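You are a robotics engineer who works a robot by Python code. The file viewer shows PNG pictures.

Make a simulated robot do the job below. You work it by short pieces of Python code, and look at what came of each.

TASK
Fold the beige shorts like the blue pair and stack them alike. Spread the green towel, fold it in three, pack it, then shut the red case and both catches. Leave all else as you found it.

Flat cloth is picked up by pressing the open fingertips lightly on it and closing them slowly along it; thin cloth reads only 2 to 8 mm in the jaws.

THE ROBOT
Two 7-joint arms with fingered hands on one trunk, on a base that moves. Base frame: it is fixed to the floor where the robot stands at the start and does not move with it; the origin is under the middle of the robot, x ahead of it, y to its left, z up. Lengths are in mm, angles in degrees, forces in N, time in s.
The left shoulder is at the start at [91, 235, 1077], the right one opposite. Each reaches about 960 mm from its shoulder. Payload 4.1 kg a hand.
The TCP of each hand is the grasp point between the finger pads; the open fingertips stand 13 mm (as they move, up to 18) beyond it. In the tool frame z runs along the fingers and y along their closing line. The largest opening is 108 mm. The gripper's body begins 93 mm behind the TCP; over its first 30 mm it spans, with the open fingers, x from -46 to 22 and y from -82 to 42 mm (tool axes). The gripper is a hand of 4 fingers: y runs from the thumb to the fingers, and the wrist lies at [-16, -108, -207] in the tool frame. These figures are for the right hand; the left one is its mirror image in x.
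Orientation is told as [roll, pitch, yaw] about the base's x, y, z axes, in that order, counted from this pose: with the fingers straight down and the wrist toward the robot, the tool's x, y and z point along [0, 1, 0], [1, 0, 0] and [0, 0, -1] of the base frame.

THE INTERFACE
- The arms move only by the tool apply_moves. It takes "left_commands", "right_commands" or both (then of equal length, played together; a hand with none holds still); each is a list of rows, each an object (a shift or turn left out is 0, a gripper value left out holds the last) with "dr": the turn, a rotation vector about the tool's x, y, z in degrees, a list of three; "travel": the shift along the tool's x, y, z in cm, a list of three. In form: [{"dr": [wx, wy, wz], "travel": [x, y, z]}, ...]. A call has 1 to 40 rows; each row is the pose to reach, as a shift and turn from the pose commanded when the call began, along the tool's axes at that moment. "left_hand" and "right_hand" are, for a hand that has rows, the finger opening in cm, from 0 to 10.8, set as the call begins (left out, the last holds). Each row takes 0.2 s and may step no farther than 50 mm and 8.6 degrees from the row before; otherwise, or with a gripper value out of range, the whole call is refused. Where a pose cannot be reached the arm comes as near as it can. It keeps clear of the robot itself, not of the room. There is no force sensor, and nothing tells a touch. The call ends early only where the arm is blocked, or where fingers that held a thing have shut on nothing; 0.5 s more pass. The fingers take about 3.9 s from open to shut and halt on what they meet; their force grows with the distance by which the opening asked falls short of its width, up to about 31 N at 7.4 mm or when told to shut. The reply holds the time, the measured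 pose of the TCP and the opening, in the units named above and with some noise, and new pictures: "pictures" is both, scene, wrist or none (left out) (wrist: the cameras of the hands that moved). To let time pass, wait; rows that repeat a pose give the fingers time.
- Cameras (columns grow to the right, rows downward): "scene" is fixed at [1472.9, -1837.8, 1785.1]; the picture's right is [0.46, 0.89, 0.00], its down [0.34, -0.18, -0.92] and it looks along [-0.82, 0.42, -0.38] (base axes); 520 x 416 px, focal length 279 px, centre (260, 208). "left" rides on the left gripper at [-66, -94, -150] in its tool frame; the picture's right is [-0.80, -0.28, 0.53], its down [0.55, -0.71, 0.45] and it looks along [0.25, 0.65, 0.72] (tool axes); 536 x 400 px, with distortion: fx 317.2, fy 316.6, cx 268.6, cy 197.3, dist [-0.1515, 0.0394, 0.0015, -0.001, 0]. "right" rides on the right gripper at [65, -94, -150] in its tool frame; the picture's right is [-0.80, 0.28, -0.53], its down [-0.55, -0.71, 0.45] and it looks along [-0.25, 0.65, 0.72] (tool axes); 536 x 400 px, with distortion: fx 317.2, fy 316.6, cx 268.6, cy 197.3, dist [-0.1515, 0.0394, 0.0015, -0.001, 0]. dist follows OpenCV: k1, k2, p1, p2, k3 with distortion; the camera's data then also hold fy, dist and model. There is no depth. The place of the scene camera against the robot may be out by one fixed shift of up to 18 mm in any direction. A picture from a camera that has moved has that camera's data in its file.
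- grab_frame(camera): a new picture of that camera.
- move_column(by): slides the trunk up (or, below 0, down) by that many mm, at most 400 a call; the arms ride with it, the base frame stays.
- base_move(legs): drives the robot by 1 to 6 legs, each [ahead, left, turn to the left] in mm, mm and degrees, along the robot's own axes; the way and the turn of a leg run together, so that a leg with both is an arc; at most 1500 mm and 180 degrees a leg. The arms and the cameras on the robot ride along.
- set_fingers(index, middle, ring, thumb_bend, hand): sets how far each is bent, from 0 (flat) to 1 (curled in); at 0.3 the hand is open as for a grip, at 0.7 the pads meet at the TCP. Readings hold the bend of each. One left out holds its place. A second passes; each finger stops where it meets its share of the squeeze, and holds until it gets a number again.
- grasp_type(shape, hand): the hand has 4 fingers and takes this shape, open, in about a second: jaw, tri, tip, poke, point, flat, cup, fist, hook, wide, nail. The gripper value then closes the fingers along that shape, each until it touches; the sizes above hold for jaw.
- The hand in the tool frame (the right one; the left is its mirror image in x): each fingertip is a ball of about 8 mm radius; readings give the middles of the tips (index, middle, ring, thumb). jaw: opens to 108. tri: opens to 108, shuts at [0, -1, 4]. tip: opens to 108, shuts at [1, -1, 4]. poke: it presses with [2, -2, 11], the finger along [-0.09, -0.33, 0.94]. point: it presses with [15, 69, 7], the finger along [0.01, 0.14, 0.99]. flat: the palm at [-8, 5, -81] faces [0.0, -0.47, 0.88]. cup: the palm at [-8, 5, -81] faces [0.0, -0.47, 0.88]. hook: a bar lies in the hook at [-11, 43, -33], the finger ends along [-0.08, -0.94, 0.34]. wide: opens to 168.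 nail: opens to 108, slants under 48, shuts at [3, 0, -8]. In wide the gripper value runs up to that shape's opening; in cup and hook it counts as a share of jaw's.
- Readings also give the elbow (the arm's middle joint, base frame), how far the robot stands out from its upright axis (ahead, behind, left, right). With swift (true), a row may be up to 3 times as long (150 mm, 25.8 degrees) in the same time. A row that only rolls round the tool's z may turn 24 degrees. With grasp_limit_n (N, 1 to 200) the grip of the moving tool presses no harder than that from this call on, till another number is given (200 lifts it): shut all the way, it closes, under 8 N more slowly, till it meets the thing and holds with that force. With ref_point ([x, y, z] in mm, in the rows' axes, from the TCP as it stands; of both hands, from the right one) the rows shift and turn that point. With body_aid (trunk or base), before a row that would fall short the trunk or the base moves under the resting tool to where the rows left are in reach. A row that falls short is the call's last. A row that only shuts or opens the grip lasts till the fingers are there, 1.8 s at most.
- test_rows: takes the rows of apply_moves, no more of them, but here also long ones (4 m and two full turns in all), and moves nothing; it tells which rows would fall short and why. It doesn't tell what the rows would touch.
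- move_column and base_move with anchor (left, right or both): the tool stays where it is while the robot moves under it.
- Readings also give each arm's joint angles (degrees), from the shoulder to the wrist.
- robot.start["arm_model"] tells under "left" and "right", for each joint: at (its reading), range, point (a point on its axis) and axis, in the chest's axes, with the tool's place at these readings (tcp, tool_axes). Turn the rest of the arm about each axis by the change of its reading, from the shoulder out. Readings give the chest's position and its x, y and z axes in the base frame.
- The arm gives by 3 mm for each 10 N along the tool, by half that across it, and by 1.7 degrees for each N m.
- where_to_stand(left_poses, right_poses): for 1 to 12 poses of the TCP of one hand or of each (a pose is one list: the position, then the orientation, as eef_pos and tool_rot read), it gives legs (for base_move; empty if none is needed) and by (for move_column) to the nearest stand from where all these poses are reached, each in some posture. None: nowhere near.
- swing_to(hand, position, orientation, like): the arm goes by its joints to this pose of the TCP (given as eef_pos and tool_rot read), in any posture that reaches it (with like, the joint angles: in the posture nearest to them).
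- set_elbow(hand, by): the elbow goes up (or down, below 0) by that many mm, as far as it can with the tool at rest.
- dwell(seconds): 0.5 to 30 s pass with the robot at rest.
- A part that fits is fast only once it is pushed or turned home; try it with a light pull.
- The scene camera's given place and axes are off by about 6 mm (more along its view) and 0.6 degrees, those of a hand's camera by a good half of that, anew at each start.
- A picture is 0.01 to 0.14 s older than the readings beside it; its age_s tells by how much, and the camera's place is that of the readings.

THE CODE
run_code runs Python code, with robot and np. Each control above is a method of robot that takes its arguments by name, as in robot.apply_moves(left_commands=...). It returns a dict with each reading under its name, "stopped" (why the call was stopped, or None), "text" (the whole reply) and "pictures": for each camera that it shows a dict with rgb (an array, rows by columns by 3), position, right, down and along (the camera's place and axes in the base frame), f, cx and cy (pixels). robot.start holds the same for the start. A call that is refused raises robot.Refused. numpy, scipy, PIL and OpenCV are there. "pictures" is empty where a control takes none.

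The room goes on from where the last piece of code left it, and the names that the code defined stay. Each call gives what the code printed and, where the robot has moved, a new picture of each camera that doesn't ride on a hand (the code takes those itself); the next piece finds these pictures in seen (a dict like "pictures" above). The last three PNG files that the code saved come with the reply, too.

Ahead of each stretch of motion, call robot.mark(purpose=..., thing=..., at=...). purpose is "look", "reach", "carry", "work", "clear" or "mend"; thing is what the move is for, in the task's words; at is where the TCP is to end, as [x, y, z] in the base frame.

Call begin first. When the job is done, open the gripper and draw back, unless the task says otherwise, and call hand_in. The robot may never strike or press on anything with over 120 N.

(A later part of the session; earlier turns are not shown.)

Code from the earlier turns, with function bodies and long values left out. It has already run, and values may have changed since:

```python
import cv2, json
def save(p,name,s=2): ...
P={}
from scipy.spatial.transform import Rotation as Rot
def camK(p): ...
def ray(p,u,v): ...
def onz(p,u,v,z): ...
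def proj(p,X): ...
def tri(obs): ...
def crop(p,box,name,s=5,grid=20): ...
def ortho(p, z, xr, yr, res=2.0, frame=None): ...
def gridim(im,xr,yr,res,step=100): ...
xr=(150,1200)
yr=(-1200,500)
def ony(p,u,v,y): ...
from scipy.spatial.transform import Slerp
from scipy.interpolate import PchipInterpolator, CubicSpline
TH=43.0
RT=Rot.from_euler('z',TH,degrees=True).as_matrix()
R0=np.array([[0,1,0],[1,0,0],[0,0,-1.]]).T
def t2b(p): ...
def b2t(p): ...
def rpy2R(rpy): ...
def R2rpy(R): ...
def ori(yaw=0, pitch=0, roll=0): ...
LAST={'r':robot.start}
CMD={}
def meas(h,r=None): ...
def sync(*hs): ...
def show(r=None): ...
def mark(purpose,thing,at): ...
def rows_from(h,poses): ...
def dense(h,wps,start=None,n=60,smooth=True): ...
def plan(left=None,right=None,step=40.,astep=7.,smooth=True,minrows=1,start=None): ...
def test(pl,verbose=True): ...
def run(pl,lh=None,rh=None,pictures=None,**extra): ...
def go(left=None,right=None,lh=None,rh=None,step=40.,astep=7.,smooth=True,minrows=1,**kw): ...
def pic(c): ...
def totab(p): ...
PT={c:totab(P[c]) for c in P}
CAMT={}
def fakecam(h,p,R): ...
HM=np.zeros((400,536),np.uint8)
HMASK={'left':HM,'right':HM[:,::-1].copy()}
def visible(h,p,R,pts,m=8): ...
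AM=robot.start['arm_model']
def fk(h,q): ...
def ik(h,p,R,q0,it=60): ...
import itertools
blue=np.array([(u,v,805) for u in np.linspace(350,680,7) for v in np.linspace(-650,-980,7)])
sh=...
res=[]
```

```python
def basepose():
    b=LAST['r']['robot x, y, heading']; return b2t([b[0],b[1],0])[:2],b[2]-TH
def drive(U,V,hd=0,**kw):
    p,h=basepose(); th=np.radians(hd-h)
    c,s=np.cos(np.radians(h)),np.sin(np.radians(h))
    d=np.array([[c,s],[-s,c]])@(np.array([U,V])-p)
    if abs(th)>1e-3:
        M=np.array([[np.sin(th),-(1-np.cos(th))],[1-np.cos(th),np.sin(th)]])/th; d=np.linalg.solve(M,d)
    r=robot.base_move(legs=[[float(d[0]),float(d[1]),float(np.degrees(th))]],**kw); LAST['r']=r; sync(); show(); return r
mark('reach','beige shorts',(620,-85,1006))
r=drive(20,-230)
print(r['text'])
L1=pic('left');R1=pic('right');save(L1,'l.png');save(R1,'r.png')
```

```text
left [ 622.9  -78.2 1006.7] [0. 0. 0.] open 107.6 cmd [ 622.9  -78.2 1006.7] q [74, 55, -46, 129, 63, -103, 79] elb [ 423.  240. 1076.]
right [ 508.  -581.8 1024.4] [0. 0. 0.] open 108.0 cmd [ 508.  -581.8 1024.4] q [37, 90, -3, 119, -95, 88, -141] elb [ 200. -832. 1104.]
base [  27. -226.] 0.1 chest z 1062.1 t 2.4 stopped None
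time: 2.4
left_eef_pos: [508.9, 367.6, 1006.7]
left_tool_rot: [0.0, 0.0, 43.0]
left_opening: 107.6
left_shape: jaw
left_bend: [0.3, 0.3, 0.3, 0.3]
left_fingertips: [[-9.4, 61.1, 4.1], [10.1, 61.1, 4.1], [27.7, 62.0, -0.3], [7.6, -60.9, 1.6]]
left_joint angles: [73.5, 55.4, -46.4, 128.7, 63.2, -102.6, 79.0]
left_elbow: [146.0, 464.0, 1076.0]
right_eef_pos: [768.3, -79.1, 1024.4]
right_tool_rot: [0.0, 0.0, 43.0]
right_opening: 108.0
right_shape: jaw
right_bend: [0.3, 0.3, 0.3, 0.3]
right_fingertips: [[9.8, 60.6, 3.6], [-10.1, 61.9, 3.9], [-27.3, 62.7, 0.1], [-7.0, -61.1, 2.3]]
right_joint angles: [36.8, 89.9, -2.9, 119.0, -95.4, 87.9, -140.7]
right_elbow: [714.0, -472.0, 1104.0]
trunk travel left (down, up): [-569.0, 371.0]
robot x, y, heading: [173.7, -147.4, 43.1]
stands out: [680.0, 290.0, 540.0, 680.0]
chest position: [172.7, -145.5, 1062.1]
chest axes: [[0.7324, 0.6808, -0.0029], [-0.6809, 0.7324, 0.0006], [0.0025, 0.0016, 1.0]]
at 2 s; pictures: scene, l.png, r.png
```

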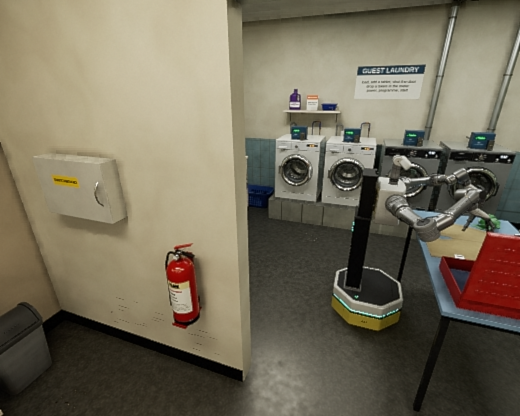

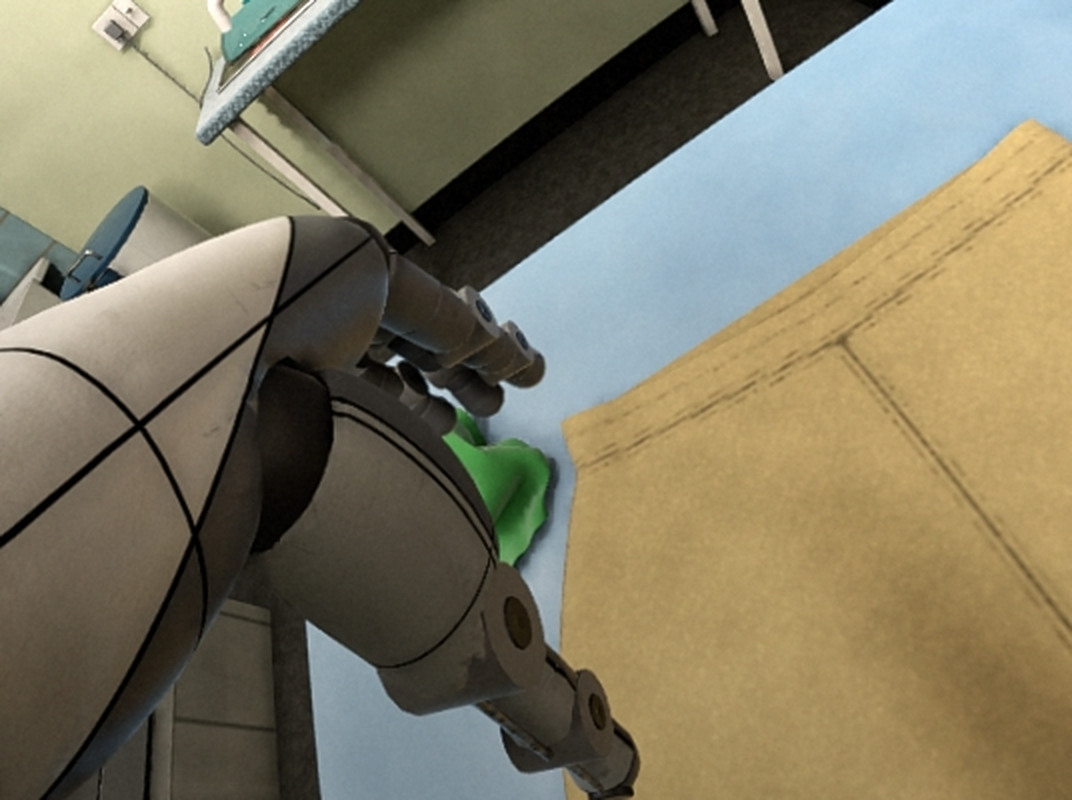

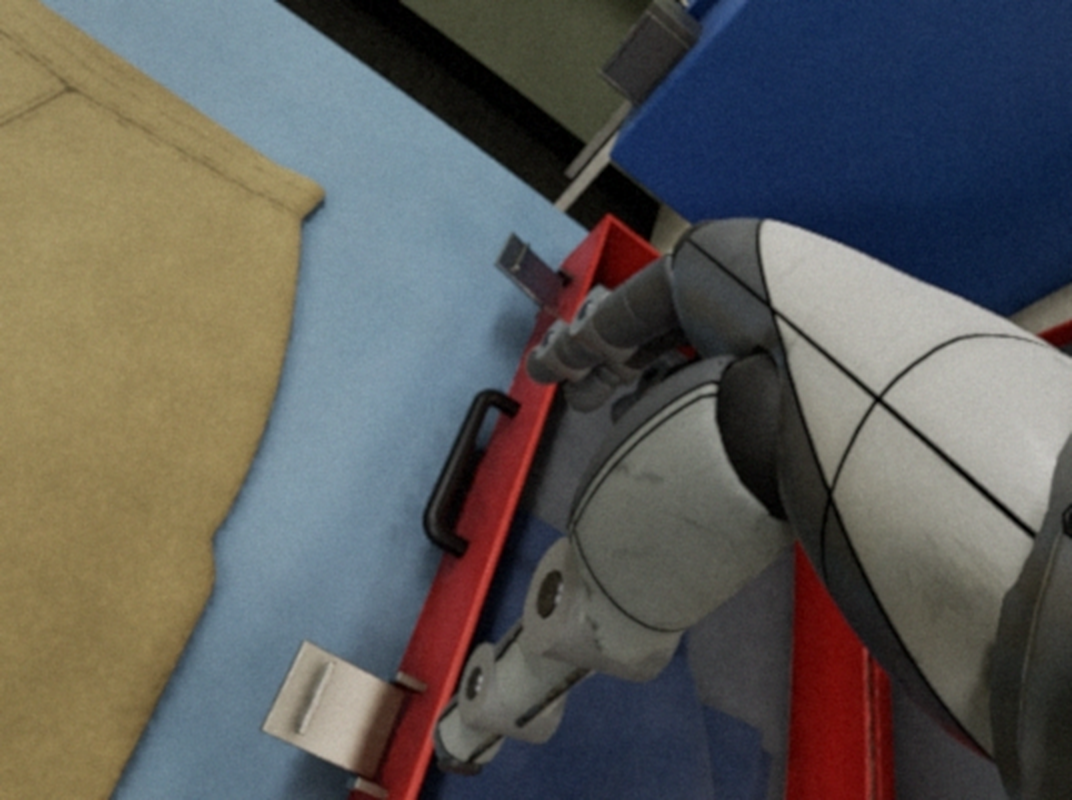

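```python
print(tri([(L1,421.5,171.5),(R1,35,44.5)]), tri([(L1,515,60),(R1,162,95)]))
pl=plan(left=[((480,90,1170),ori(-55,0))],right=[((400,-780,1120),ori(-45,10))],step=45,astep=8)
r=test(pl); print({k:v for k,v in r.items() if k not in('text','pictures')})
```

```text
(array([ 749.37659948, -219.59903315,  790.55518463]), [0.29564899002383127, 0.2956489900239428]) (array([ 806.50929073, -411.20025566,  799.01042888]), [0.05383887536799589, 0.05383887536821648])
every row is in reach
left fingertips at the last pose, as now bent (base frame): [[347.0, 372.0, 1166.0], [351.0, 390.0, 1166.0], [356.0, 408.0, 1170.0], [231.0, 413.0, 1168.0]]
right fingertips at the last pose, as now bent (base frame): [[884.0, -291.0, 1106.0], [884.0, -310.0, 1106.0], [884.0, -328.0, 1110.0], [763.0, -303.0, 1129.0]]
{'stopped': None, 'every row is in reach': '', 'left fingertips at the last pose, as now bent (base frame)': [[347.0, 372.0, 1166.0], [351.0, 390.0, 1166.0], [356.0, 408.0, 1170.0], [231.0, 413.0, 1168.0]], 'right fingertips at the last pose, as now bent (base frame)': [[884.0, -291.0, 1106.0], [884.0, -310.0, 1106.0], [884.0, -328.0, 1110.0], [763.0, -303.0, 1129.0]]}
at 2 s; pictures: scene
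```

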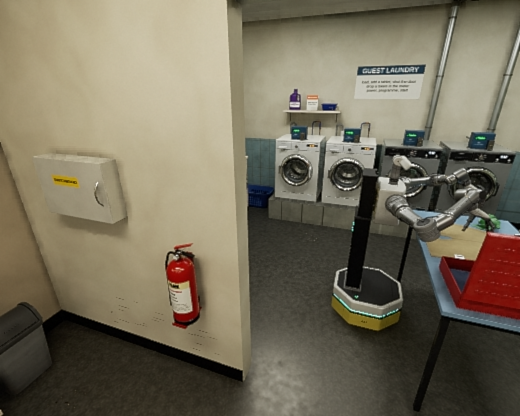

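```python
mark('look','blue pair',(400,-780,1120))
run(pl); show()
L2=pic('left');R2=pic('right');save(L2,'l.png');save(R2,'r.png')
xr=(250,1100);yr=(-1100,400)
a=ortho(L2,792,xr,yr,1.3); b=ortho(R2,802,xr,yr,1.3); k=int((yr[1]+570)/1.3); a[:,k:]=b[:,k:]
gridim(a,xr,yr,1.3).save('o.png')
```

```text
left [ 479.    90.6 1170.7] [ -0.    0.3 -55.1] open 107.8 cmd [ 480.   90. 1170.] q [65, 91, -11, 118, 126, -90, 5] elb [ 229.  367. 1165.]
right [ 398.9 -780.3 1120.7] [ -0.3  10.  -45.2] open 108.0 cmd [ 400. -780. 1120.] q [-14, 98, 58, 98, -98, 116, -134] elb [  95. -839. 1138.]
base [  27. -226.] 0.1 chest z 1061.9 t 4.9 stopped None
at 5 s; pictures: scene, l.png, r.png, o.png
```

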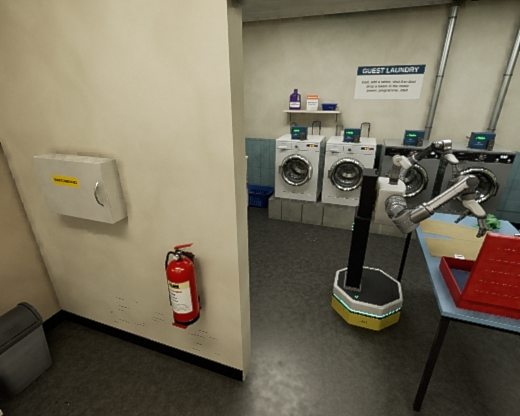

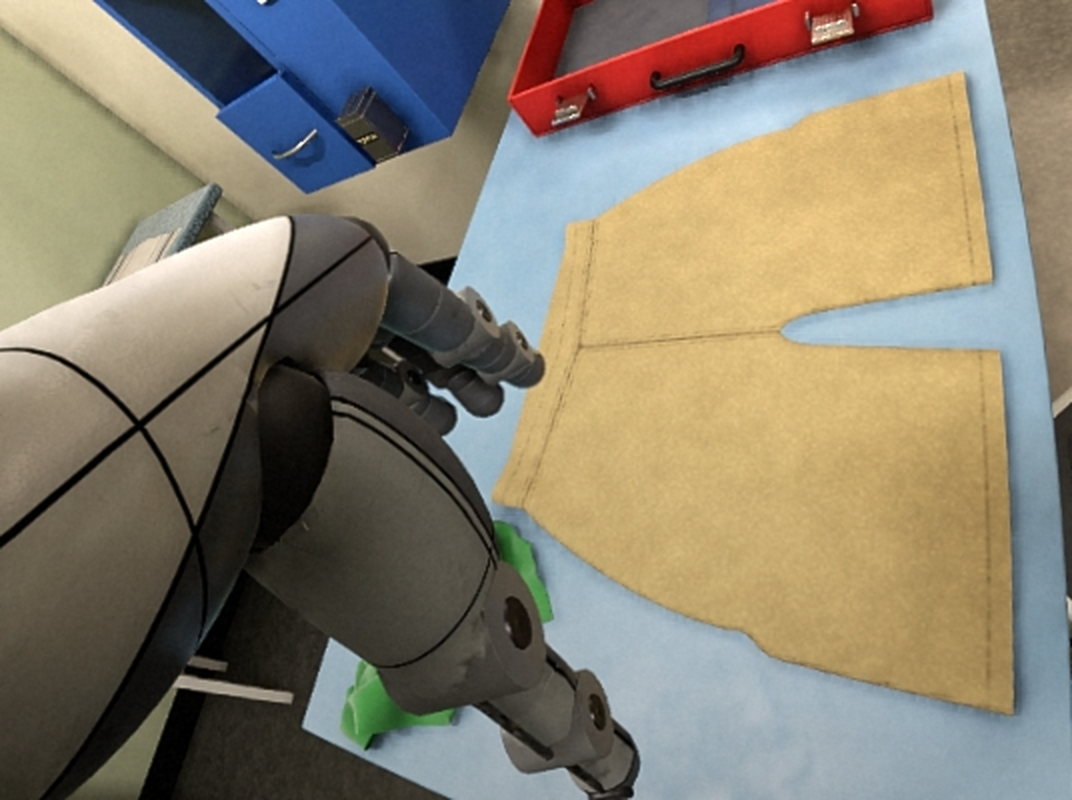

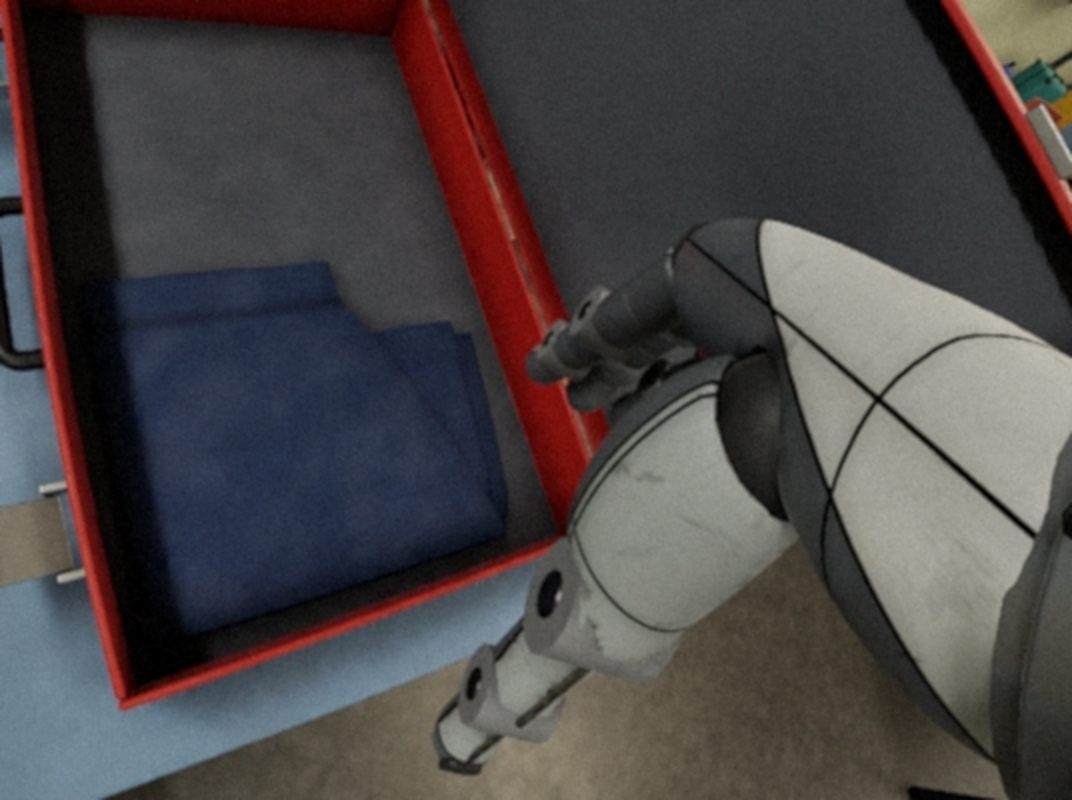

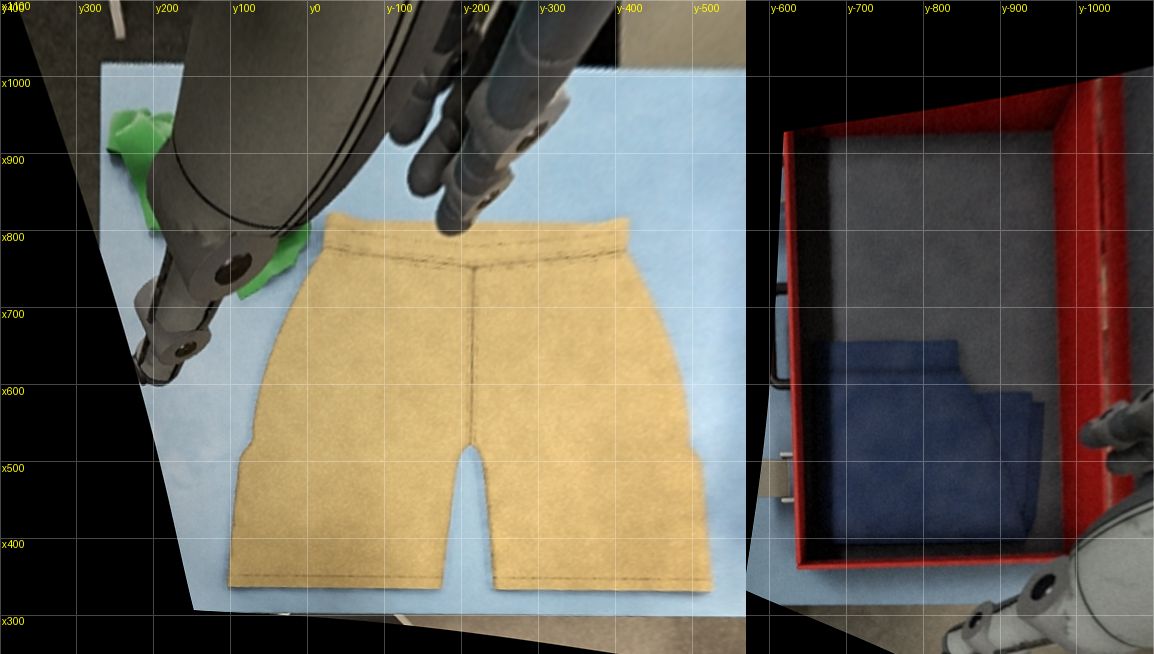

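```python
def enh(im,g=0.6,gain=1.0):
    return (np.clip((im/255.*gain),0,1)**g*255).astype(np.uint8)
R2s=[pic('right') for i in range(6)]
R2a=dict(R2); R2a['rgb']=np.mean([np.asarray(p['rgb'],float) for p in R2s+[R2]],0)
xr=(330,720);yr=(-1010,-600)
gridim(enh(ortho(R2a,805,xr,yr,.4),.6,2.0),xr,yr,.4,50).save('o.png')
q=dict(R2a);q['rgb']=enh(R2a['rgb'],.6,2.0);crop(q,(0,110,290,360),'a.png',s=4)
# triangulate
print('waist corner',tri([(R2,164,131),(P['right'] and PT['right'],216,30)]))
print('hem corner',tri([(R2,226,161),(PT['right'],259,60)]))
print('floor far-back corner',onz(R2,196,17,797))
print('case top near-front',tri([(R2,61,352),(PT['right'],165.5,105)]))
print('case top far-front',tri([(L2,254,49),(PT['left'],223.5,74),(R1,305.5,107)]))
print('case bot far-front',tri([(L2,268.5,67.5),(PT['left'],246.5,100)]))
print('waist R',tri([(L2,283.5,112),(L1,515,60),(R1,162,95)]))
print('waist L',tri([(L2,246,249),(L1,281,210.5)]))
print('seam T',tri([(L2,290,173),(L1,421.5,171.5),(R1,35,44.5)]))
print('hem R',tri([(L2,481.5,35.5),(PT['right'],72,153)]))
```

```text
waist corner (array([ 662.1924875 , -843.34097728,  796.08866379]), [4.055563602044398, 4.055563602044579])
hem corner (array([ 596.18341402, -942.53569118,  791.64786371]), [6.388539046670572, 6.38853904667084])
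floor far-back corner [ 939.42984406 -974.87175103  797.        ]
case top near-front (array([ 368.56238339, -642.35559491,  860.02781764]), [1.1970830201557672, 1.1970830201557474])
case top far-front (array([ 918.23421066, -621.96401614,  877.08962468]), [1.4684509694268097, 1.7067738724701482, 1.562851981997171])
case bot far-front (array([ 920.51407541, -624.67018551,  796.02640189]), [0.556121310085821, 0.5561213100862824])
waist R (array([ 809.59892622, -410.87282278,  796.80955513]), [2.4351677830677243, 2.380051538024014, 0.7174760191070084])
waist L (array([820.92381774, -27.45439789, 793.28718153]), [0.6413808125653999, 0.6413808125655175])
seam T (array([ 751.33568947, -218.60745183,  788.73780968]), [1.5100693341320095, 1.7036744878129952, 0.4055799962436304])
hem R (array([ 334.07361302, -527.01699694,  792.48262446]), [4.101056896736141, 4.101056896736214])
at 5 s; pictures: o.png, a.png
```

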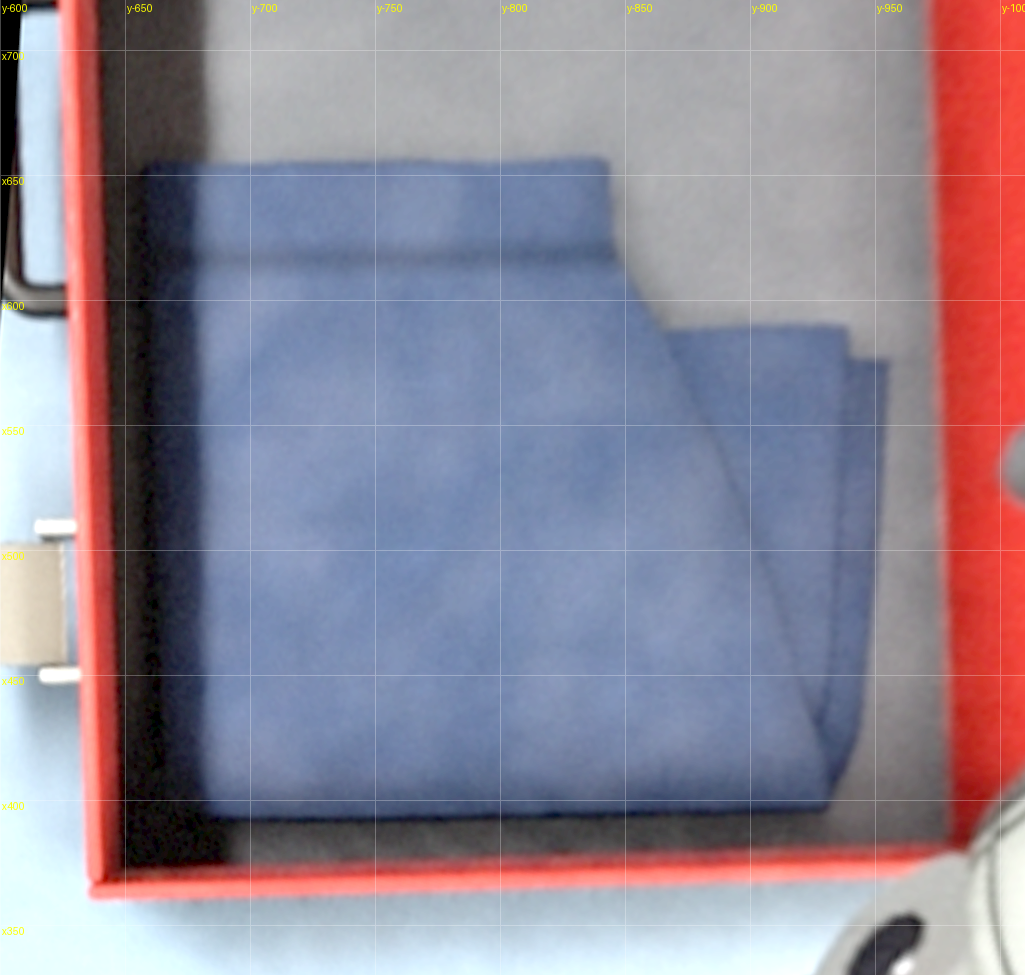

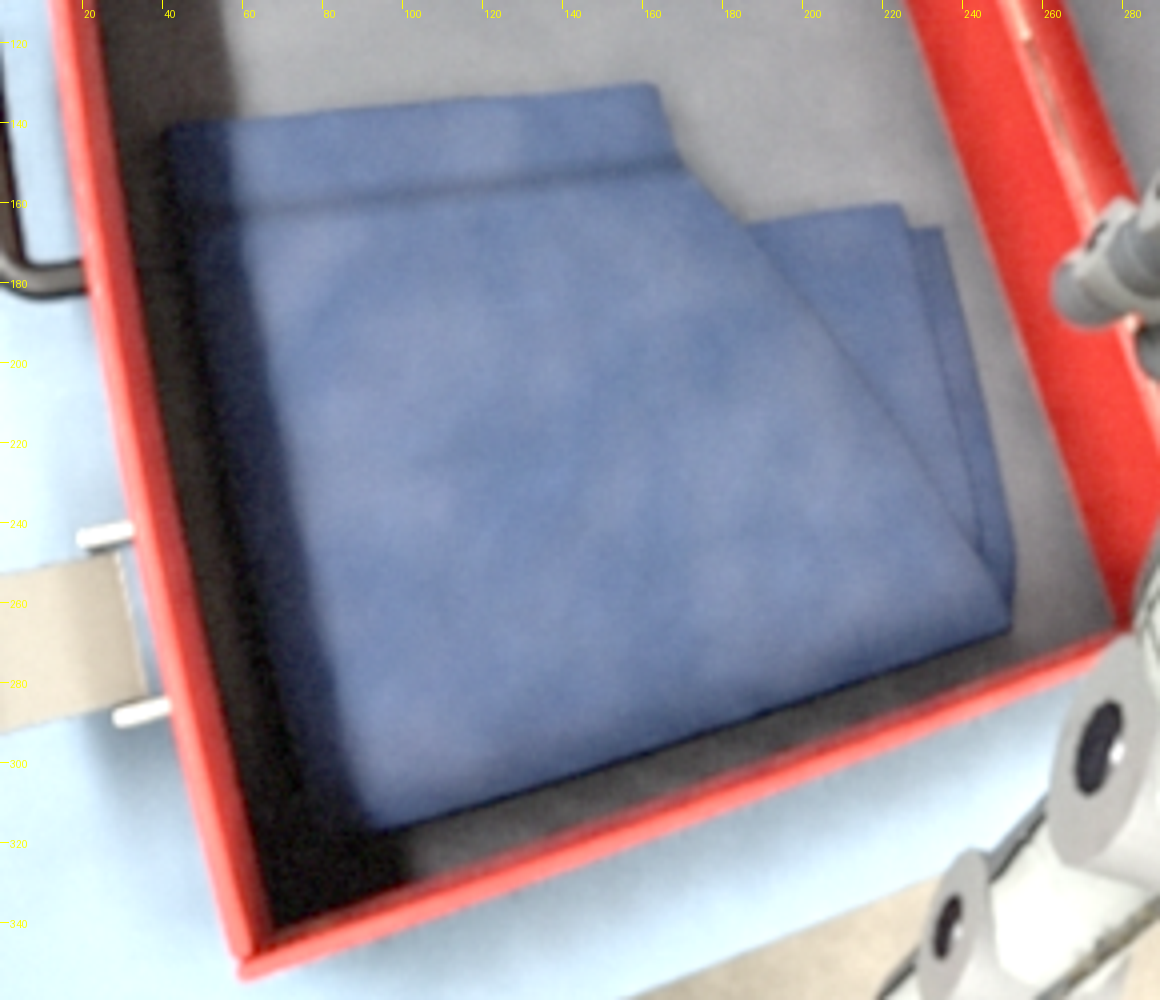

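```python
def seq(left,right):
    return {'left':[(np.array(p,float),R) for p,R in left],'right':[(np.array(p,float),R) for p,R in right]}
def foldpath(pl,pr,yl,yr,n=6,dU=0,dV=0):
    out={'left':[],'right':[]}
    for h,p,y in(('left',pl,yl),('right',pr,yr)):
        vc=-210-(p[0]-334)*7/417; r=p[1]-vc
        for a in np.linspace(0,1,n+1):
            out[h].append((np.array([p[0]-dU,vc+r*np.cos(a*np.pi)-dV,805+0.7*r*np.sin(a*np.pi)]),ori(y[0]+(y[1]-y[0])*a)))
    return out
for dU,dV,yl,yr in [(0,0,(-70,-90),(45,60)),(50,0,(-70,-90),(55,65)),(50,-60,(-70,-90),(55,65))]:
    f=foldpath((365,50),(780,-70),yl,yr,dU=dU,dV=dV)
    for h in f: f[h]=[(f[h][0][0]+[0,0,100],f[h][0][1])]+f[h]
    print(dU,dV,yl,yr); test(f); print()
```

```text
0 0 (-70, -90) (45, 60)
left hand would fall short: row 1, 2, 3, 4, 5, 6, 7, 8 (row 1: joint 4, 5 at its end (1 is at the shoulder); short by 43.0 mm and 2.0 degrees; another posture of the arm reaches the last pose; with body_aid the robot looks for a place from which the rows are in reach)
right hand would fall short: row 1, 2, 3, 4, 5, 6, 7, 8 (row 1: joint 1, 2 at its end (1 is at the shoulder); short by 382.0 mm and 41.0 degrees; another posture of the arm reaches the last pose; with body_aid the robot looks for a place from which the rows are in reach)
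left fingertips at the last pose, as now bent (base frame): [[623.0, -146.0, 801.0], [638.0, -134.0, 801.0], [651.0, -122.0, 805.0], [551.0, -46.0, 803.0]]
right fingertips at the last pose, as now bent (base frame): [[797.0, 322.0, 801.0], [815.0, 328.0, 801.0], [832.0, 332.0, 805.0], [840.0, 207.0, 803.0]]

50 0 (-70, -90) (55, 65)
left hand would fall short: row 1, 2, 3, 4, 5, 6, 7, 8 (row 1: joint 4, 5 at its end (1 is at the shoulder); short by 103.0 mm and 4.0 degrees; another posture of the arm reaches the last pose; with body_aid the robot looks for a place from which the rows are in reach)
right hand would fall short: row 1, 2, 3, 4, 5, 6, 7, 8 (row 1: joint 1, 2 at its end (1 is at the shoulder); short by 347.0 mm and 43.0 degrees; another posture of the arm reaches the last pose; with body_aid the robot looks for a place from which the rows are in reach)
left fingertips at the last pose, as now bent (base frame): [[586.0, -180.0, 801.0], [601.0, -168.0, 801.0], [614.0, -156.0, 805.0], [515.0, -80.0, 803.0]]
right fingertips at the last pose, as now bent (base frame): [[755.0, 286.0, 801.0], [773.0, 293.0, 801.0], [790.0, 298.0, 805.0], [808.0, 175.0, 803.0]]

50 -60 (-70, -90) (55, 65)
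left hand would fall short: row 1, 2, 3, 4, 5, 6, 7, 8 (row 1: joint 4, 5 at its end (1 is at the shoulder); short by 62.0 mm and 2.0 degrees; another posture of the arm reaches the last pose; with body_aid the robot looks for a place from which the rows are in reach)
right hand would fall short: row 1, 2, 3, 4, 5, 6, 7, 8 (row 1: joint 1, 2 at its end (1 is at the shoulder); short by 404.0 mm and 47.0 degrees; another posture of the arm reaches the last pose; with body_aid the robot looks for a place from which the rows are in reach)
left fingertips at the last pose, as now bent (base frame): [[546.0, -136.0, 801.0], [560.0, -124.0, 801.0], [573.0, -112.0, 805.0], [474.0, -36.0, 803.0]]
right fingertips at the last pose, as now bent (base frame): [[714.0, 330.0, 801.0], [732.0, 337.0, 801.0], [749.0, 342.0, 805.0], [767.0, 219.0, 803.0]]
at 5 s; pictures: scene
```

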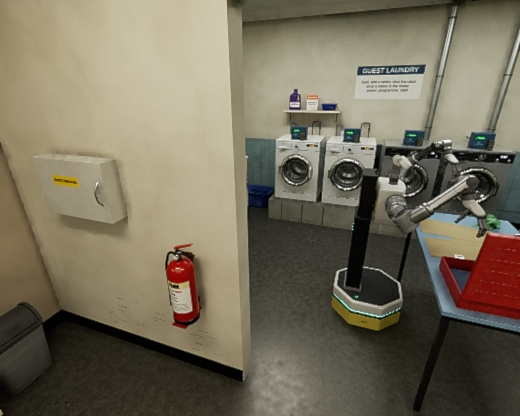

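```python
def rod(a,th):
    a=np.broadcast_to(a,np.shape(th)+(3,)); th=np.asarray(th)[...,None,None]
    K=np.zeros(a.shape[:-1]+(3,3));K[...,0,1]=-a[...,2];K[...,0,2]=a[...,1];K[...,1,0]=a[...,2];K[...,1,2]=-a[...,0];K[...,2,0]=-a[...,1];K[...,2,1]=a[...,0]
    return np.eye(3)+np.sin(th)*K+(1-np.cos(th))*K@K
def mv(R,v): return (R@v[...,None])[...,0]
def dot(a,b): return (a*b).sum(-1)
def sp1(w,u,v):
    up=u-w*dot(u,w)[...,None];vp=v-w*dot(v,w)[...,None]
    return np.arctan2(dot(w,np.cross(up,vp)),dot(up,vp))
def sp2(w1,w2,u,v,sg):
    # R(w1,t1) R(w2,t2) u = v
    c=w1@w2; al=(c*dot(u,w2)-dot(v,w1))/(c*c-1); be=(c*dot(v,w1)-dot(u,w2))/(c*c-1)
    x=np.cross(w1,w2); g2=(dot(u,u)-al**2-be**2-2*al*be*c)/(x@x)
    z=al[...,None]*w1+be[...,None]*w2+sg*np.sqrt(np.maximum(g2,0))[...,None]*x
    return sp1(w1,z,v),sp1(w2,u,z),g2>=0
class Arm:
    def __init__(s,h):
        m=AM[h];s.h=h;s.ax=np.array(m['axis']);s.ax/=np.linalg.norm(s.ax,axis=1)[:,None];s.pt=np.array(m['point']);s.at=np.array(m['at']);s.rg=np.array(m['range'])
        s.Rt=np.array(m['tool_axes']).T;s.W=s.pt[5];s.S=s.pt[1];s.wt=s.Rt.T@(s.W-np.array(m['tcp']))
        s.q4=np.linspace(2,144,143);s.W4=mv(rod(s.ax[3],np.radians(s.q4-s.at[3])),s.W-s.pt[3])+s.pt[3]-s.S
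        s.d4=np.linalg.norm(s.W4,axis=1); k=s.d4.argmax(); s.q4=s.q4[k:];s.d4=s.d4[k:]
    def solve(s,p,R,q1=np.arange(-65,170,2.)):
        W=p+R@s.wt; R1=rod(s.ax[0],np.radians(q1-s.at[0]))
        Wl=mv(R1.transpose(0,2,1),W-s.pt[0])+s.pt[0]-s.S; d=np.linalg.norm(Wl,axis=1)
        ok=(d<s.d4[0])&(d>s.d4[-1]); 
        if not ok.any(): return np.zeros((0,7)),np.zeros((0,3)),np.zeros(0)
        q4=np.interp(-d,-s.d4,s.q4); R4=rod(s.ax[3],np.radians(q4-s.at[3]))
        u=mv(R4,s.W-s.pt[3])+s.pt[3]-s.S; Q=[];E=[]
        for sg in(1,-1):
            t2,t3,o2=sp2(s.ax[1],s.ax[2],u,Wl,sg)
            R23=rod(s.ax[1],t2)@rod(s.ax[2],t3)
            el=mv(R1,mv(R23,s.pt[3]-s.S)+s.S-s.pt[0])+s.pt[0]
            Rw=(R1@R23@R4).transpose(0,2,1)@(R@s.Rt.T)
            for sg2 in(1,-1):
                t5,t6,o3=sp2(s.ax[4],s.ax[5],np.broadcast_to(s.ax[6],u.shape),mv(Rw,s.ax[6]),sg2)
                R7=(rod(s.ax[4],t5)@rod(s.ax[5],t6)).transpose(0,2,1)@Rw
                t7=sp1(s.ax[6],np.broadcast_to(s.ax[5],u.shape),mv(R7,s.ax[5]))
                q=np.stack([q1,np.degrees(t2)+s.at[1],np.degrees(t3)+s.at[2],q4,np.degrees(t5)+s.at[4],np.degrees(t6)+s.at[5],np.degrees(t7)+s.at[6]],1)
                q[:,1:]=(q[:,1:]+180)%360-180
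                o=ok&o2&o3; Q.append(q[o]);E.append(el[o])
        Q=np.concatenate(Q);E=np.concatenate(E)
        mg=np.minimum(Q-s.rg[:,0],s.rg[:,1]-Q).min(1) if len(Q) else np.zeros(0)
        k=mg>0
        return Q[k],E[k],mg[k]
ARM={h:Arm(h) for h in('left','right')}
print(ARM['left'].wt,ARM['left'].d4[[0,-1]])
def stand_now():
    p,hd=basepose(); return (p[0],p[1],hd,LAST['r']['chest position'][2])
def tochest(st,p,R):
    Rb=Rot.from_euler('z',st[2],degrees=True).as_matrix()
    return Rb.T@(np.array(p,float)-[st[0],st[1],st[3]])-[3,0,4],Rb.T@R
def fromchest(st,p):
    Rb=Rot.from_euler('z',st[2],degrees=True).as_matrix()
    return (np.array(p)+[3,0,4])@Rb.T+[st[0],st[1],st[3]]
def sols(h,p,R,st=None,zmin=880):
    st=st or stand_now()
    Q,E,mg=ARM[h].solve(*tochest(st,p,R))
    if len(Q)==0: return Q,E,mg
    Et=fromchest(st,E)
    k=~((Et[:,0]>230)&(Et[:,2]<zmin))&~((E[:,0]<220)&(np.abs(E[:,1])<260))
    return Q[k],Et[k],mg[k]
for h in ARM:
    Q,E,mg=sols(h,*meas(h)); qn=np.array(LAST['r'][h+'_joint angles'])
    i=np.abs(Q-qn).max(1).argmin() if len(Q) else None; print(h,len(Q),Q[i].round() if i is not None else None,qn,E[i] if i is not None else None)
def summ(h,p,R,st=None):
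    Q,E,mg=sols(h,p,R,st)
    if len(Q)==0: return 'none'
    out=[]
    for sg in(1,-1):
        k=np.where(Q[:,5]*sg>0)[0]
        if len(k): i=k[mg[k].argmax()]; out.append('m%d q%s e%s'%(mg[i],Q[i].round().astype(int).tolist(),E[i].round().astype(int).tolist()))
    return ' | '.join(out)
for st in [stand_now(),(27,-226,0,1200)]:
    f=foldpath((365,50),(780,-70),(-70,-90),(45,60),n=4)
    for h in f:
        for p,R in f[h]: print(h,p.round(),summ(h,p,R,st))
```

```text
[  16.22417 -108.22258 -206.9841 ] [726.83387584 343.61624623]
left 189 [ 61.  86. -14. 119. 118. -86.   4.] [ 65.1  91.2 -10.7 118.4 125.8 -89.5   5.1] [ 256.57212753  362.14830448 1139.35309084]
right 254 [ -15.   97.   58.   99.  -98.  115. -133.] [ -13.5   97.7   57.6   98.1  -98.   115.8 -133.8] [  96.74899688 -841.52815996 1139.41991014]
left [365.  50. 805.] none
left [365. -26. 934.] none
left [ 365. -211.  987.] none
left [ 365. -395.  934.] m9 q[63, 4, -47, 134, -119, 102, -147] e[453, -49, 906] | m9 q[63, 4, -47, 134, 61, -102, 33] e[453, -49, 906]
left [ 365. -471.  805.] m22 q[69, 8, -73, 121, -128, 72, -148] e[468, -40, 935] | m23 q[61, 4, -67, 121, 50, -81, 26] e[442, -50, 885]
right [780. -70. 805.] m11 q[109, 5, -134, 39, -13, 33, 161] e[473, -330, 1161] | m36 q[91, 13, -88, 39, 104, -44, -4] e[498, -400, 1079]
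right [ 780. -113.  878.] m15 q[113, 17, -126, 47, -19, 37, 156] e[475, -387, 1214] | m45 q[97, 23, -90, 47, 113, -47, -9] e[499, -446, 1137]
right [ 780. -217.  908.] m24 q[111, 33, -119, 57, -26, 40, 148] e[473, -491, 1234] | m55 q[91, 36, -79, 57, 109, -54, -17] e[490, -545, 1129]
right [ 780. -322.  878.] m34 q[101, 45, -109, 60, -34, 45, 137] e[465, -585, 1192] | m55 q[79, 45, -66, 60, 105, -59, -30] e[467, -619, 1077]
right [ 780. -365.  805.] m44 q[89, 47, -101, 57, -39, 46, 127] e[466, -616, 1125] | m54 q[71, 45, -64, 57, 107, -58, -43] e[455, -636, 1030]
left [365.  50. 805.] m0 q[-15, 51, -9, 143, -115, 72, 151] e[39, 309, 964] | m0 q[-15, 51, -9, 143, 65, -72, -29] e[39, 309, 964]
left [365. -26. 934.] none
left [ 365. -211.  987.] none
left [ 365. -395.  934.] m10 q[143, 2, -135, 133, 142, 36, -6] e[345, -196, 1471] | m10 q[39, 2, -55, 133, 41, -103, 14] e[353, -28, 915]
left [ 365. -471.  805.] m24 q[65, 8, -89, 113, -139, 56, -145] e[455, -29, 1041] | m31 q[63, 8, -88, 113, 41, -58, 32] e[449, -27, 1029]
right [780. -70. 805.] m15 q[91, -2, -131, 22, -19, 32, 155] e[473, -321, 1170] | m20 q[79, 3, -87, 23, 106, -36, -18] e[475, -360, 1121]
right [ 780. -113.  878.] m18 q[99, 11, -124, 41, -25, 30, 153] e[494, -382, 1251] | m39 q[85, 16, -90, 41, 109, -39, -14] e[499, -432, 1182]
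right [ 780. -217.  908.] m27 q[99, 27, -120, 54, -26, 31, 142] e[497, -482, 1284] | m51 q[83, 32, -87, 54, 111, -41, -22] e[494, -533, 1201]
right [ 780. -322.  878.] m40 q[87, 40, -105, 55, -37, 37, 131] e[483, -579, 1234] | m53 q[71, 40, -73, 55, 108, -48, -38] e[465, -606, 1150]
right [ 780. -365.  805.] m44 q[73, 39, -91, 46, -45, 43, 119] e[469, -598, 1151] | m44 q[65, 38, -72, 46, 115, -48, -56] e[455, -606, 1109]
at 5 s; pictures: none, as the robot has not moved
```

```python
def segd(a,b,c,d):
    t=np.linspace(0,1,8)[:,None]
    A=a+(b-a)*t;B=c+(d-c)*t
    return np.linalg.norm(A[:,None]-B[None],axis=2).min()
def caps(h,p,R,E,st):
    sg=1 if h=='right' else -1
    S=fromchest(st,[87,-sg*235,15]);W=p+R@ARM[h].wt
    return [(S,E,60),(E,W,50),(W,p+R@[-12*sg,-20,-110],55),(p+R@[-12*sg,0,-100],p+R@[-10*sg,0,-20],50),(p+R@[65*sg,-94,-150],p+R@[65*sg,-94,-170],30)]
def clear2(cl,cr): return min(segd(a,b,c,d)-r1-r2 for a,b,r1 in cl for c,d,r2 in cr)
def chestclear(c,st):
    best=1e9
    for a,b,r in c[1:]:
        for t in np.linspace(0,1,5):
            q=tochest(st,a+(b-a)*t,np.eye(3))[0]
            d=np.maximum(np.abs(q-[20,0,0])-[120,150,150],0); best=min(best,np.linalg.norm(d)-r)
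    return best
def track(h,poses,st,q0=None,sg=None,jump=35,cap=30):
    # widest-margin continuous track; returns (margin, Q, E)
    S=[]
    for p,R in poses:
        Q,E,mg=sols(h,p,R,st)
        if sg is not None and len(Q): k=Q[:,5]*sg>0;Q,E,mg=Q[k],E[k],mg[k]
        if len(Q)==0: return -1,None,None
        mg=np.minimum(mg,(Q[:,3]-15)); mg=np.minimum(mg,(144-Q[:,3])*2)
        S.append((Q,E,mg))
    val=np.minimum(S[0][2],cap)+0.01*S[0][2];bk=[]
    if q0 is not None: val=np.where(np.abs(S[0][0]-q0).max(1)<jump,val,-1)
    for i in range(1,len(S)):
        D=np.abs(S[i][0][:,None]-S[i-1][0][None]).max(2)
        V=np.where(D<jump,val[None]-D*1e-3,-1);j=V.argmax(1);bk.append(j)
        val=np.minimum(V.max(1),np.minimum(S[i][2],cap)+0.01*S[i][2])
    i=val.argmax();m=val[i];idx=[i]
    for j in bk[::-1]: idx.append(j[idx[-1]])
    idx=idx[::-1]
    return m,np.array([s[0][i] for s,i in zip(S,idx)]),np.array([s[1][i] for s,i in zip(S,idx)])
def arc(p,y0,y1,n=8,pit=0,r0=0,r1=0,k=.7):
    vc=-210-(p[0]-334)*7/417; r=p[1]-vc
    return [(np.array([p[0],vc+r*np.cos(a*np.pi),805+k*r*np.sin(a*np.pi)]),Rot.from_euler('xy',[r0+(r1-r0)*a,pit],degrees=True).as_matrix()@ori(y0+(y1-y0)*a)) for a in np.linspace(0,1,n+1)]
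import time;t0=time.time()
res=[]
for near,far in(('left','right'),('right','left')):
  s=1 if near=='left' else -1
  for U,V,hd,z in itertools.product((-100,-40,27),(-226,-226-s*100,-226-s*200),(0,s*20,s*35),(1062,1160)):
    st=(U,V,hd,z)
    a=arc((365,55),-s*80,-s*80,n=6);b=arc((785,-62),s*60,s*60,n=6)
    m1,Q1,E1=track(near,a,st,jump=50)
    if m1<=0: continue
    m2,Q2,E2=track(far,b,st,jump=50)
    if m2<=0: continue
    cl=min(clear2(caps(near,*a[i],E1[i],st),caps(far,*b[i],E2[i],st)) for i in(0,3,6))
    cc=min(chestclear(caps(near,*a[i],E1[i],st),st) for i in range(7))
    res.append((near,st,round(m1),round(m2),round(cl),round(cc)))
res.sort(key=lambda r:-min(r[2],r[3],r[4]/2,r[5]/2))
for r in res[:25]: print(r)
print(time.time()-t0)
```

```text
('right', (-40, -126, -20, 1062), 27, 30, 93, 109)
('right', (-40, -26, -35, 1062), 26, 30, 116, 98)
('right', (27, -26, -20, 1062), 24, 30, 122, 69)
('right', (27, -26, -35, 1160), 24, 30, 111, 49)
('right', (-40, -26, -35, 1160), 22, 27, 160, 104)
('right', (27, -126, -20, 1062), 24, 30, 55, 42)
('right', (27, -126, -20, 1160), 21, 30, 88, 47)
('right', (27, -26, -35, 1062), 28, 30, 68, 38)
('left', (-40, -326, 35, 1062), 18, 30, 73, 92)
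('right', (27, -26, -20, 1160), 21, 16, 173, 77)
('right', (-40, -126, -20, 1160), 22, 15, 131, 112)
('right', (27, -126, -35, 1062), 14, 30, 33, 29)
('left', (-40, -226, 20, 1062), 13, 24, 54, 115)
('left', (-40, -326, 35, 1160), 13, 24, 124, 92)
('left', (27, -426, 35, 1062), 13, 30, 118, 56)
('left', (27, -326, 35, 1062), 14, 30, 47, 25)
('right', (-40, -226, -20, 1062), 12, 31, 31, 111)
('right', (-40, -126, -35, 1062), 12, 30, 53, 94)
('left', (-40, -226, 20, 1160), 11, 15, 83, 115)
('left', (27, -326, 35, 1160), 11, 30, 109, 25)
('left', (27, -426, 35, 1160), 11, 25, 170, 64)
('right', (-100, -226, -20, 1062), 10, 18, 25, 171)
('right', (-100, -126, -35, 1062), 9, 30, 60, 153)
('right', (27, -126, -35, 1160), 9, 30, 79, 29)
('right', (27, -226, 0, 1062), 8, 30, 56, 85)
2.5577549934387207
at 5 s; pictures: none, as the robot has not moved
```

```python
for h in ARM:
    p,R,_,_=fk(h,LAST['r'][h+'_joint angles']); pc,Rc=tochest(stand_now(),*meas(h))
    print(h,p.round(1),pc.round(1),np.degrees(Rot.from_matrix(R@Rc.T).magnitude()).round(2),ARM[h].d4[[0,-1]])
st=stand_now()
resn=[]
for y0,y1,pit,r0,r1 in itertools.product((50,70,90),(70,90,110),(0,10),(0,15),(0,15,30)):
    a=arc((365,55),y0,y1,n=6,pit=pit,r0=r0,r1=r1);m,Q,E=track('right',a,st,jump=50)
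    if m>0: resn.append((round(m),y0,y1,pit,r0,r1,round(min(chestclear(caps('right',*a[i],E[i],st),st) for i in range(7))),Q[[0,3,6]].round().astype(int).tolist()))
resn.sort(key=lambda r:-r[0])
for r in resn[:20]: print(r)
for y0,y1 in((-45,-45),(-60,-60),(-75,-75),(-90,-90)):
    a=arc((785,-62),y0,y1,n=6);m,Q,E=track('left',a,st,jump=50);print(y0,m,None if Q is None else (Q[[0,3,6]].round().astype(int).tolist(),E[[0,3,6]].round().tolist()))
```

```text
left [447.7 316.8 111.6] [450.  316.1 104.8] 0.49 [726.83387584 343.61624623]
right [ 369.7 -554.5   61.7] [ 368.4 -554.7   54.8] 0.36 [715.80847488 220.77887779]
(21, 90, 110, 10, 0, 0, 132, [[91, 9, -83, 88, 94, -41, 8], [69, 36, -34, 118, 106, -87, -2], [21, 67, -20, 117, 113, -92, -63]])
(21, 90, 110, 10, 15, 0, 123, [[83, 14, -84, 96, 79, -28, 16], [61, 32, -27, 120, 102, -88, -3], [21, 67, -20, 117, 113, -92, -63]])
(20, 90, 110, 10, 0, 15, 132, [[91, 9, -83, 88, 94, -41, 8], [61, 32, -27, 120, 102, -88, -3], [9, 61, -7, 113, 119, -94, -72]])
(20, 90, 110, 10, 0, 30, 132, [[91, 9, -83, 88, 94, -41, 8], [53, 27, -19, 123, 98, -90, -5], [3, 66, -10, 108, 134, -87, -88]])
(20, 90, 110, 10, 15, 15, 123, [[83, 14, -84, 96, 79, -28, 16], [53, 27, -19, 123, 98, -90, -5], [9, 61, -7, 113, 119, -94, -72]])
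(19, 70, 110, 10, 0, 0, 109, [[95, 7, -85, 93, 75, -45, 45], [67, 32, -30, 121, 99, -91, 10], [21, 67, -20, 117, 113, -92, -63]])
(19, 70, 110, 10, 15, 0, 99, [[83, 12, -83, 101, 52, -38, 57], [59, 28, -22, 124, 94, -93, 9], [21, 67, -20, 117, 113, -92, -63]])
(19, 90, 110, 10, 15, 30, 123, [[83, 14, -84, 96, 79, -28, 16], [49, 31, -19, 125, 100, -81, -9], [3, 66, -10, 108, 134, -87, -88]])
(18, 70, 110, 10, 0, 15, 108, [[95, 7, -85, 93, 75, -45, 45], [59, 28, -22, 124, 94, -93, 9], [9, 61, -7, 113, 119, -94, -72]])
(18, 70, 110, 10, 0, 30, 107, [[95, 7, -85, 93, 75, -45, 45], [53, 27, -18, 126, 93, -90, 6], [3, 66, -10, 108, 134, -87, -88]])
(18, 70, 110, 10, 15, 15, 99, [[83, 12, -83, 101, 52, -38, 57], [53, 27, -18, 126, 93, -90, 6], [9, 61, -7, 113, 119, -94, -72]])
(17, 50, 110, 10, 0, 0, 99, [[103, 4, -89, 95, 68, -52, 75], [67, 31, -29, 124, 93, -95, 22], [19, 63, -16, 117, 111, -97, -61]])
(17, 50, 110, 10, 15, 0, 89, [[85, 8, -83, 103, 43, -53, 84], [59, 26, -21, 126, 88, -97, 20], [19, 63, -16, 117, 111, -97, -61]])
(17, 90, 90, 10, 0, 0, 127, [[91, 9, -83, 88, 94, -41, 8], [67, 32, -30, 121, 99, -91, 10], [11, 59, -4, 122, 102, -94, -43]])
(17, 90, 90, 10, 15, 0, 123, [[83, 14, -84, 96, 79, -28, 16], [59, 28, -22, 124, 94, -93, 9], [11, 59, -4, 122, 102, -94, -43]])
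(16, 50, 110, 10, 0, 15, 96, [[103, 4, -89, 95, 68, -52, 75], [59, 26, -21, 126, 88, -97, 20], [9, 61, -7, 113, 119, -94, -72]])
(16, 70, 110, 10, 15, 30, 99, [[83, 12, -83, 101, 52, -38, 57], [49, 32, -19, 128, 94, -79, 3], [3, 66, -10, 108, 134, -87, -88]])
(16, 90, 90, 10, 0, 15, 125, [[91, 9, -83, 88, 94, -41, 8], [59, 28, -22, 124, 94, -93, 9], [3, 72, -8, 117, 121, -75, -61]])
(16, 90, 90, 10, 0, 30, 122, [[91, 9, -83, 88, 94, -41, 8], [53, 27, -18, 126, 93, -90, 6], [-3, 40, 14, 112, 113, -100, -58]])
(16, 90, 90, 10, 15, 15, 122, [[83, 14, -84, 96, 79, -28, 16], [53, 27, -18, 126, 93, -90, 6], [3, 72, -8, 117, 121, -75, -61]])
-45 30.38863472924172 ([[73, 51, -77, 87, 83, -42, 7], [89, 39, -81, 83, 84, -48, 21], [91, 16, -95, 64, 83, -36, 30]], [[438.0, 218.0, 1051.0], [483.0, 119.0, 1120.0], [499.0, -31.0, 1080.0]])
-60 30.37162212875941 ([[71, 48, -72, 79, 98, -47, -22], [89, 38, -81, 76, 101, -47, -6], [91, 14, -97, 56, 108, -33, -6]], [[444.0, 204.0, 1034.0], [486.0, 110.0, 1117.0], [498.0, -42.0, 1076.0]])
-75 26.964986706964805 ([[71, 44, -69, 69, 109, -56, -46], [87, 34, -76, 67, 112, -55, -31], [91, 9, -101, 42, 137, -40, -44]], [[456.0, 179.0, 1024.0], [492.0, 88.0, 1099.0], [492.0, -74.0, 1064.0]])
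-90 -1 None
at 5 s; pictures: none, as the robot has not moved
```

```python
def tochest(st,p,R):
    Rb=Rot.from_euler('z',st[2],degrees=True).as_matrix()
    return Rb.T@(np.array(p,float)-[st[0],st[1],st[3]])-[3,0,-3],Rb.T@R
def fromchest(st,p):
    Rb=Rot.from_euler('z',st[2],degrees=True).as_matrix()
    return (np.array(p)+[3,0,-3])@Rb.T+[st[0],st[1],st[3]]
st=stand_now()
def simswing(h,q1,n=11):
    q0=np.array(LAST['r'][h+'_joint angles']);st=stand_now()
    for a in np.linspace(0,1,n):
        p,R,pts,_=fk(h,q0+(q1-q0)*a); print(round(a,1),fromchest(st,p).round(),'z',R[:,2].round(2),'W',fromchest(st,pts[5]).round(),'E',fromchest(st,pts[3]).round())
for tgt in [((380,-60,930),ori(85,0))]:
    Q,E,mg=sols('right',*tgt); k=np.where(Q[:,5]<0)[0]
    for i in k[::6]: print(Q[i].round(),E[i].round(),mg[i].round())
    i=k[mg[k].argmax()]; simswing('right',Q[i])
xr=(300,860);yr=(-560,160)
gridim(ortho(L2,791,xr,yr,.7),xr,yr,.7,50).save('o.png')
```

```text
[  61.   -0.  -36.  111.   58. -101.    8.] [ 443. -380.  887.] 14.0
[ 73.  14. -47. 111.  71. -84.  16.] [ 488. -441.  975.] 31.0
[ 85.  23. -59. 112.  80. -69.  21.] [ 502. -473. 1067.] 32.0
[ 97.  28. -71. 112.  87. -55.  23.] [ 495. -483. 1152.] 32.0
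[109.  31. -83. 112.  95. -42.  23.] [ 473. -476. 1228.] 32.0
[121.  31. -94. 112. 105. -29.  20.] [ 440. -456. 1295.] 32.0
[ 133.   29. -106.  112.  125.  -17.    6.] [ 396. -422. 1352.] 32.0
[ 149.   21. -122.  112. -146.  -12.  -73.] [ 318. -354. 1404.] 18.0
0.0 [ 400. -780. 1121.] z [-0.12  0.12 -0.99] W [ 338. -741. 1343.] E [  99. -841. 1136.]
0.1 [ 460. -699. 1115.] z [ 0.12  0.58 -0.81] W [ 339. -768. 1304.] E [ 109. -848. 1078.]
0.2 [ 496. -621. 1170.] z [ 0.19  0.94 -0.29] W [ 357. -785. 1262.] E [ 135. -845. 1022.]
0.3 [ 518. -590. 1255.] z [0.12 0.92 0.37] W [ 393. -785. 1222.] E [ 176. -831.  973.]
0.4 [ 557. -608. 1320.] z [0.13 0.5  0.85] W [ 444. -764. 1187.] E [ 228. -805.  934.]
0.5 [ 636. -623. 1331.] z [ 0.37 -0.    0.93] W [ 504. -715. 1161.] E [ 286. -767.  909.]
0.6 [ 737. -570. 1287.] z [ 0.77 -0.2   0.61] W [ 561. -635. 1147.] E [ 345. -718.  900.]
0.7 [ 803. -427. 1210.] z [1.   0.   0.09] W [ 601. -527. 1146.] E [ 400. -659.  905.]
0.8 [ 778. -239. 1120.] z [ 0.84  0.33 -0.44] W [ 611. -399. 1152.] E [ 445. -593.  924.]
0.9 [ 661.  -88. 1026.] z [ 0.39  0.37 -0.84] W [ 581. -265. 1157.] E [ 477. -521.  954.]
1.0 [506. -34. 941.] z [-0.  0. -1.] W [ 513. -143. 1148.] E [ 492. -448.  990.]
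at 5 s; pictures: o.png
```

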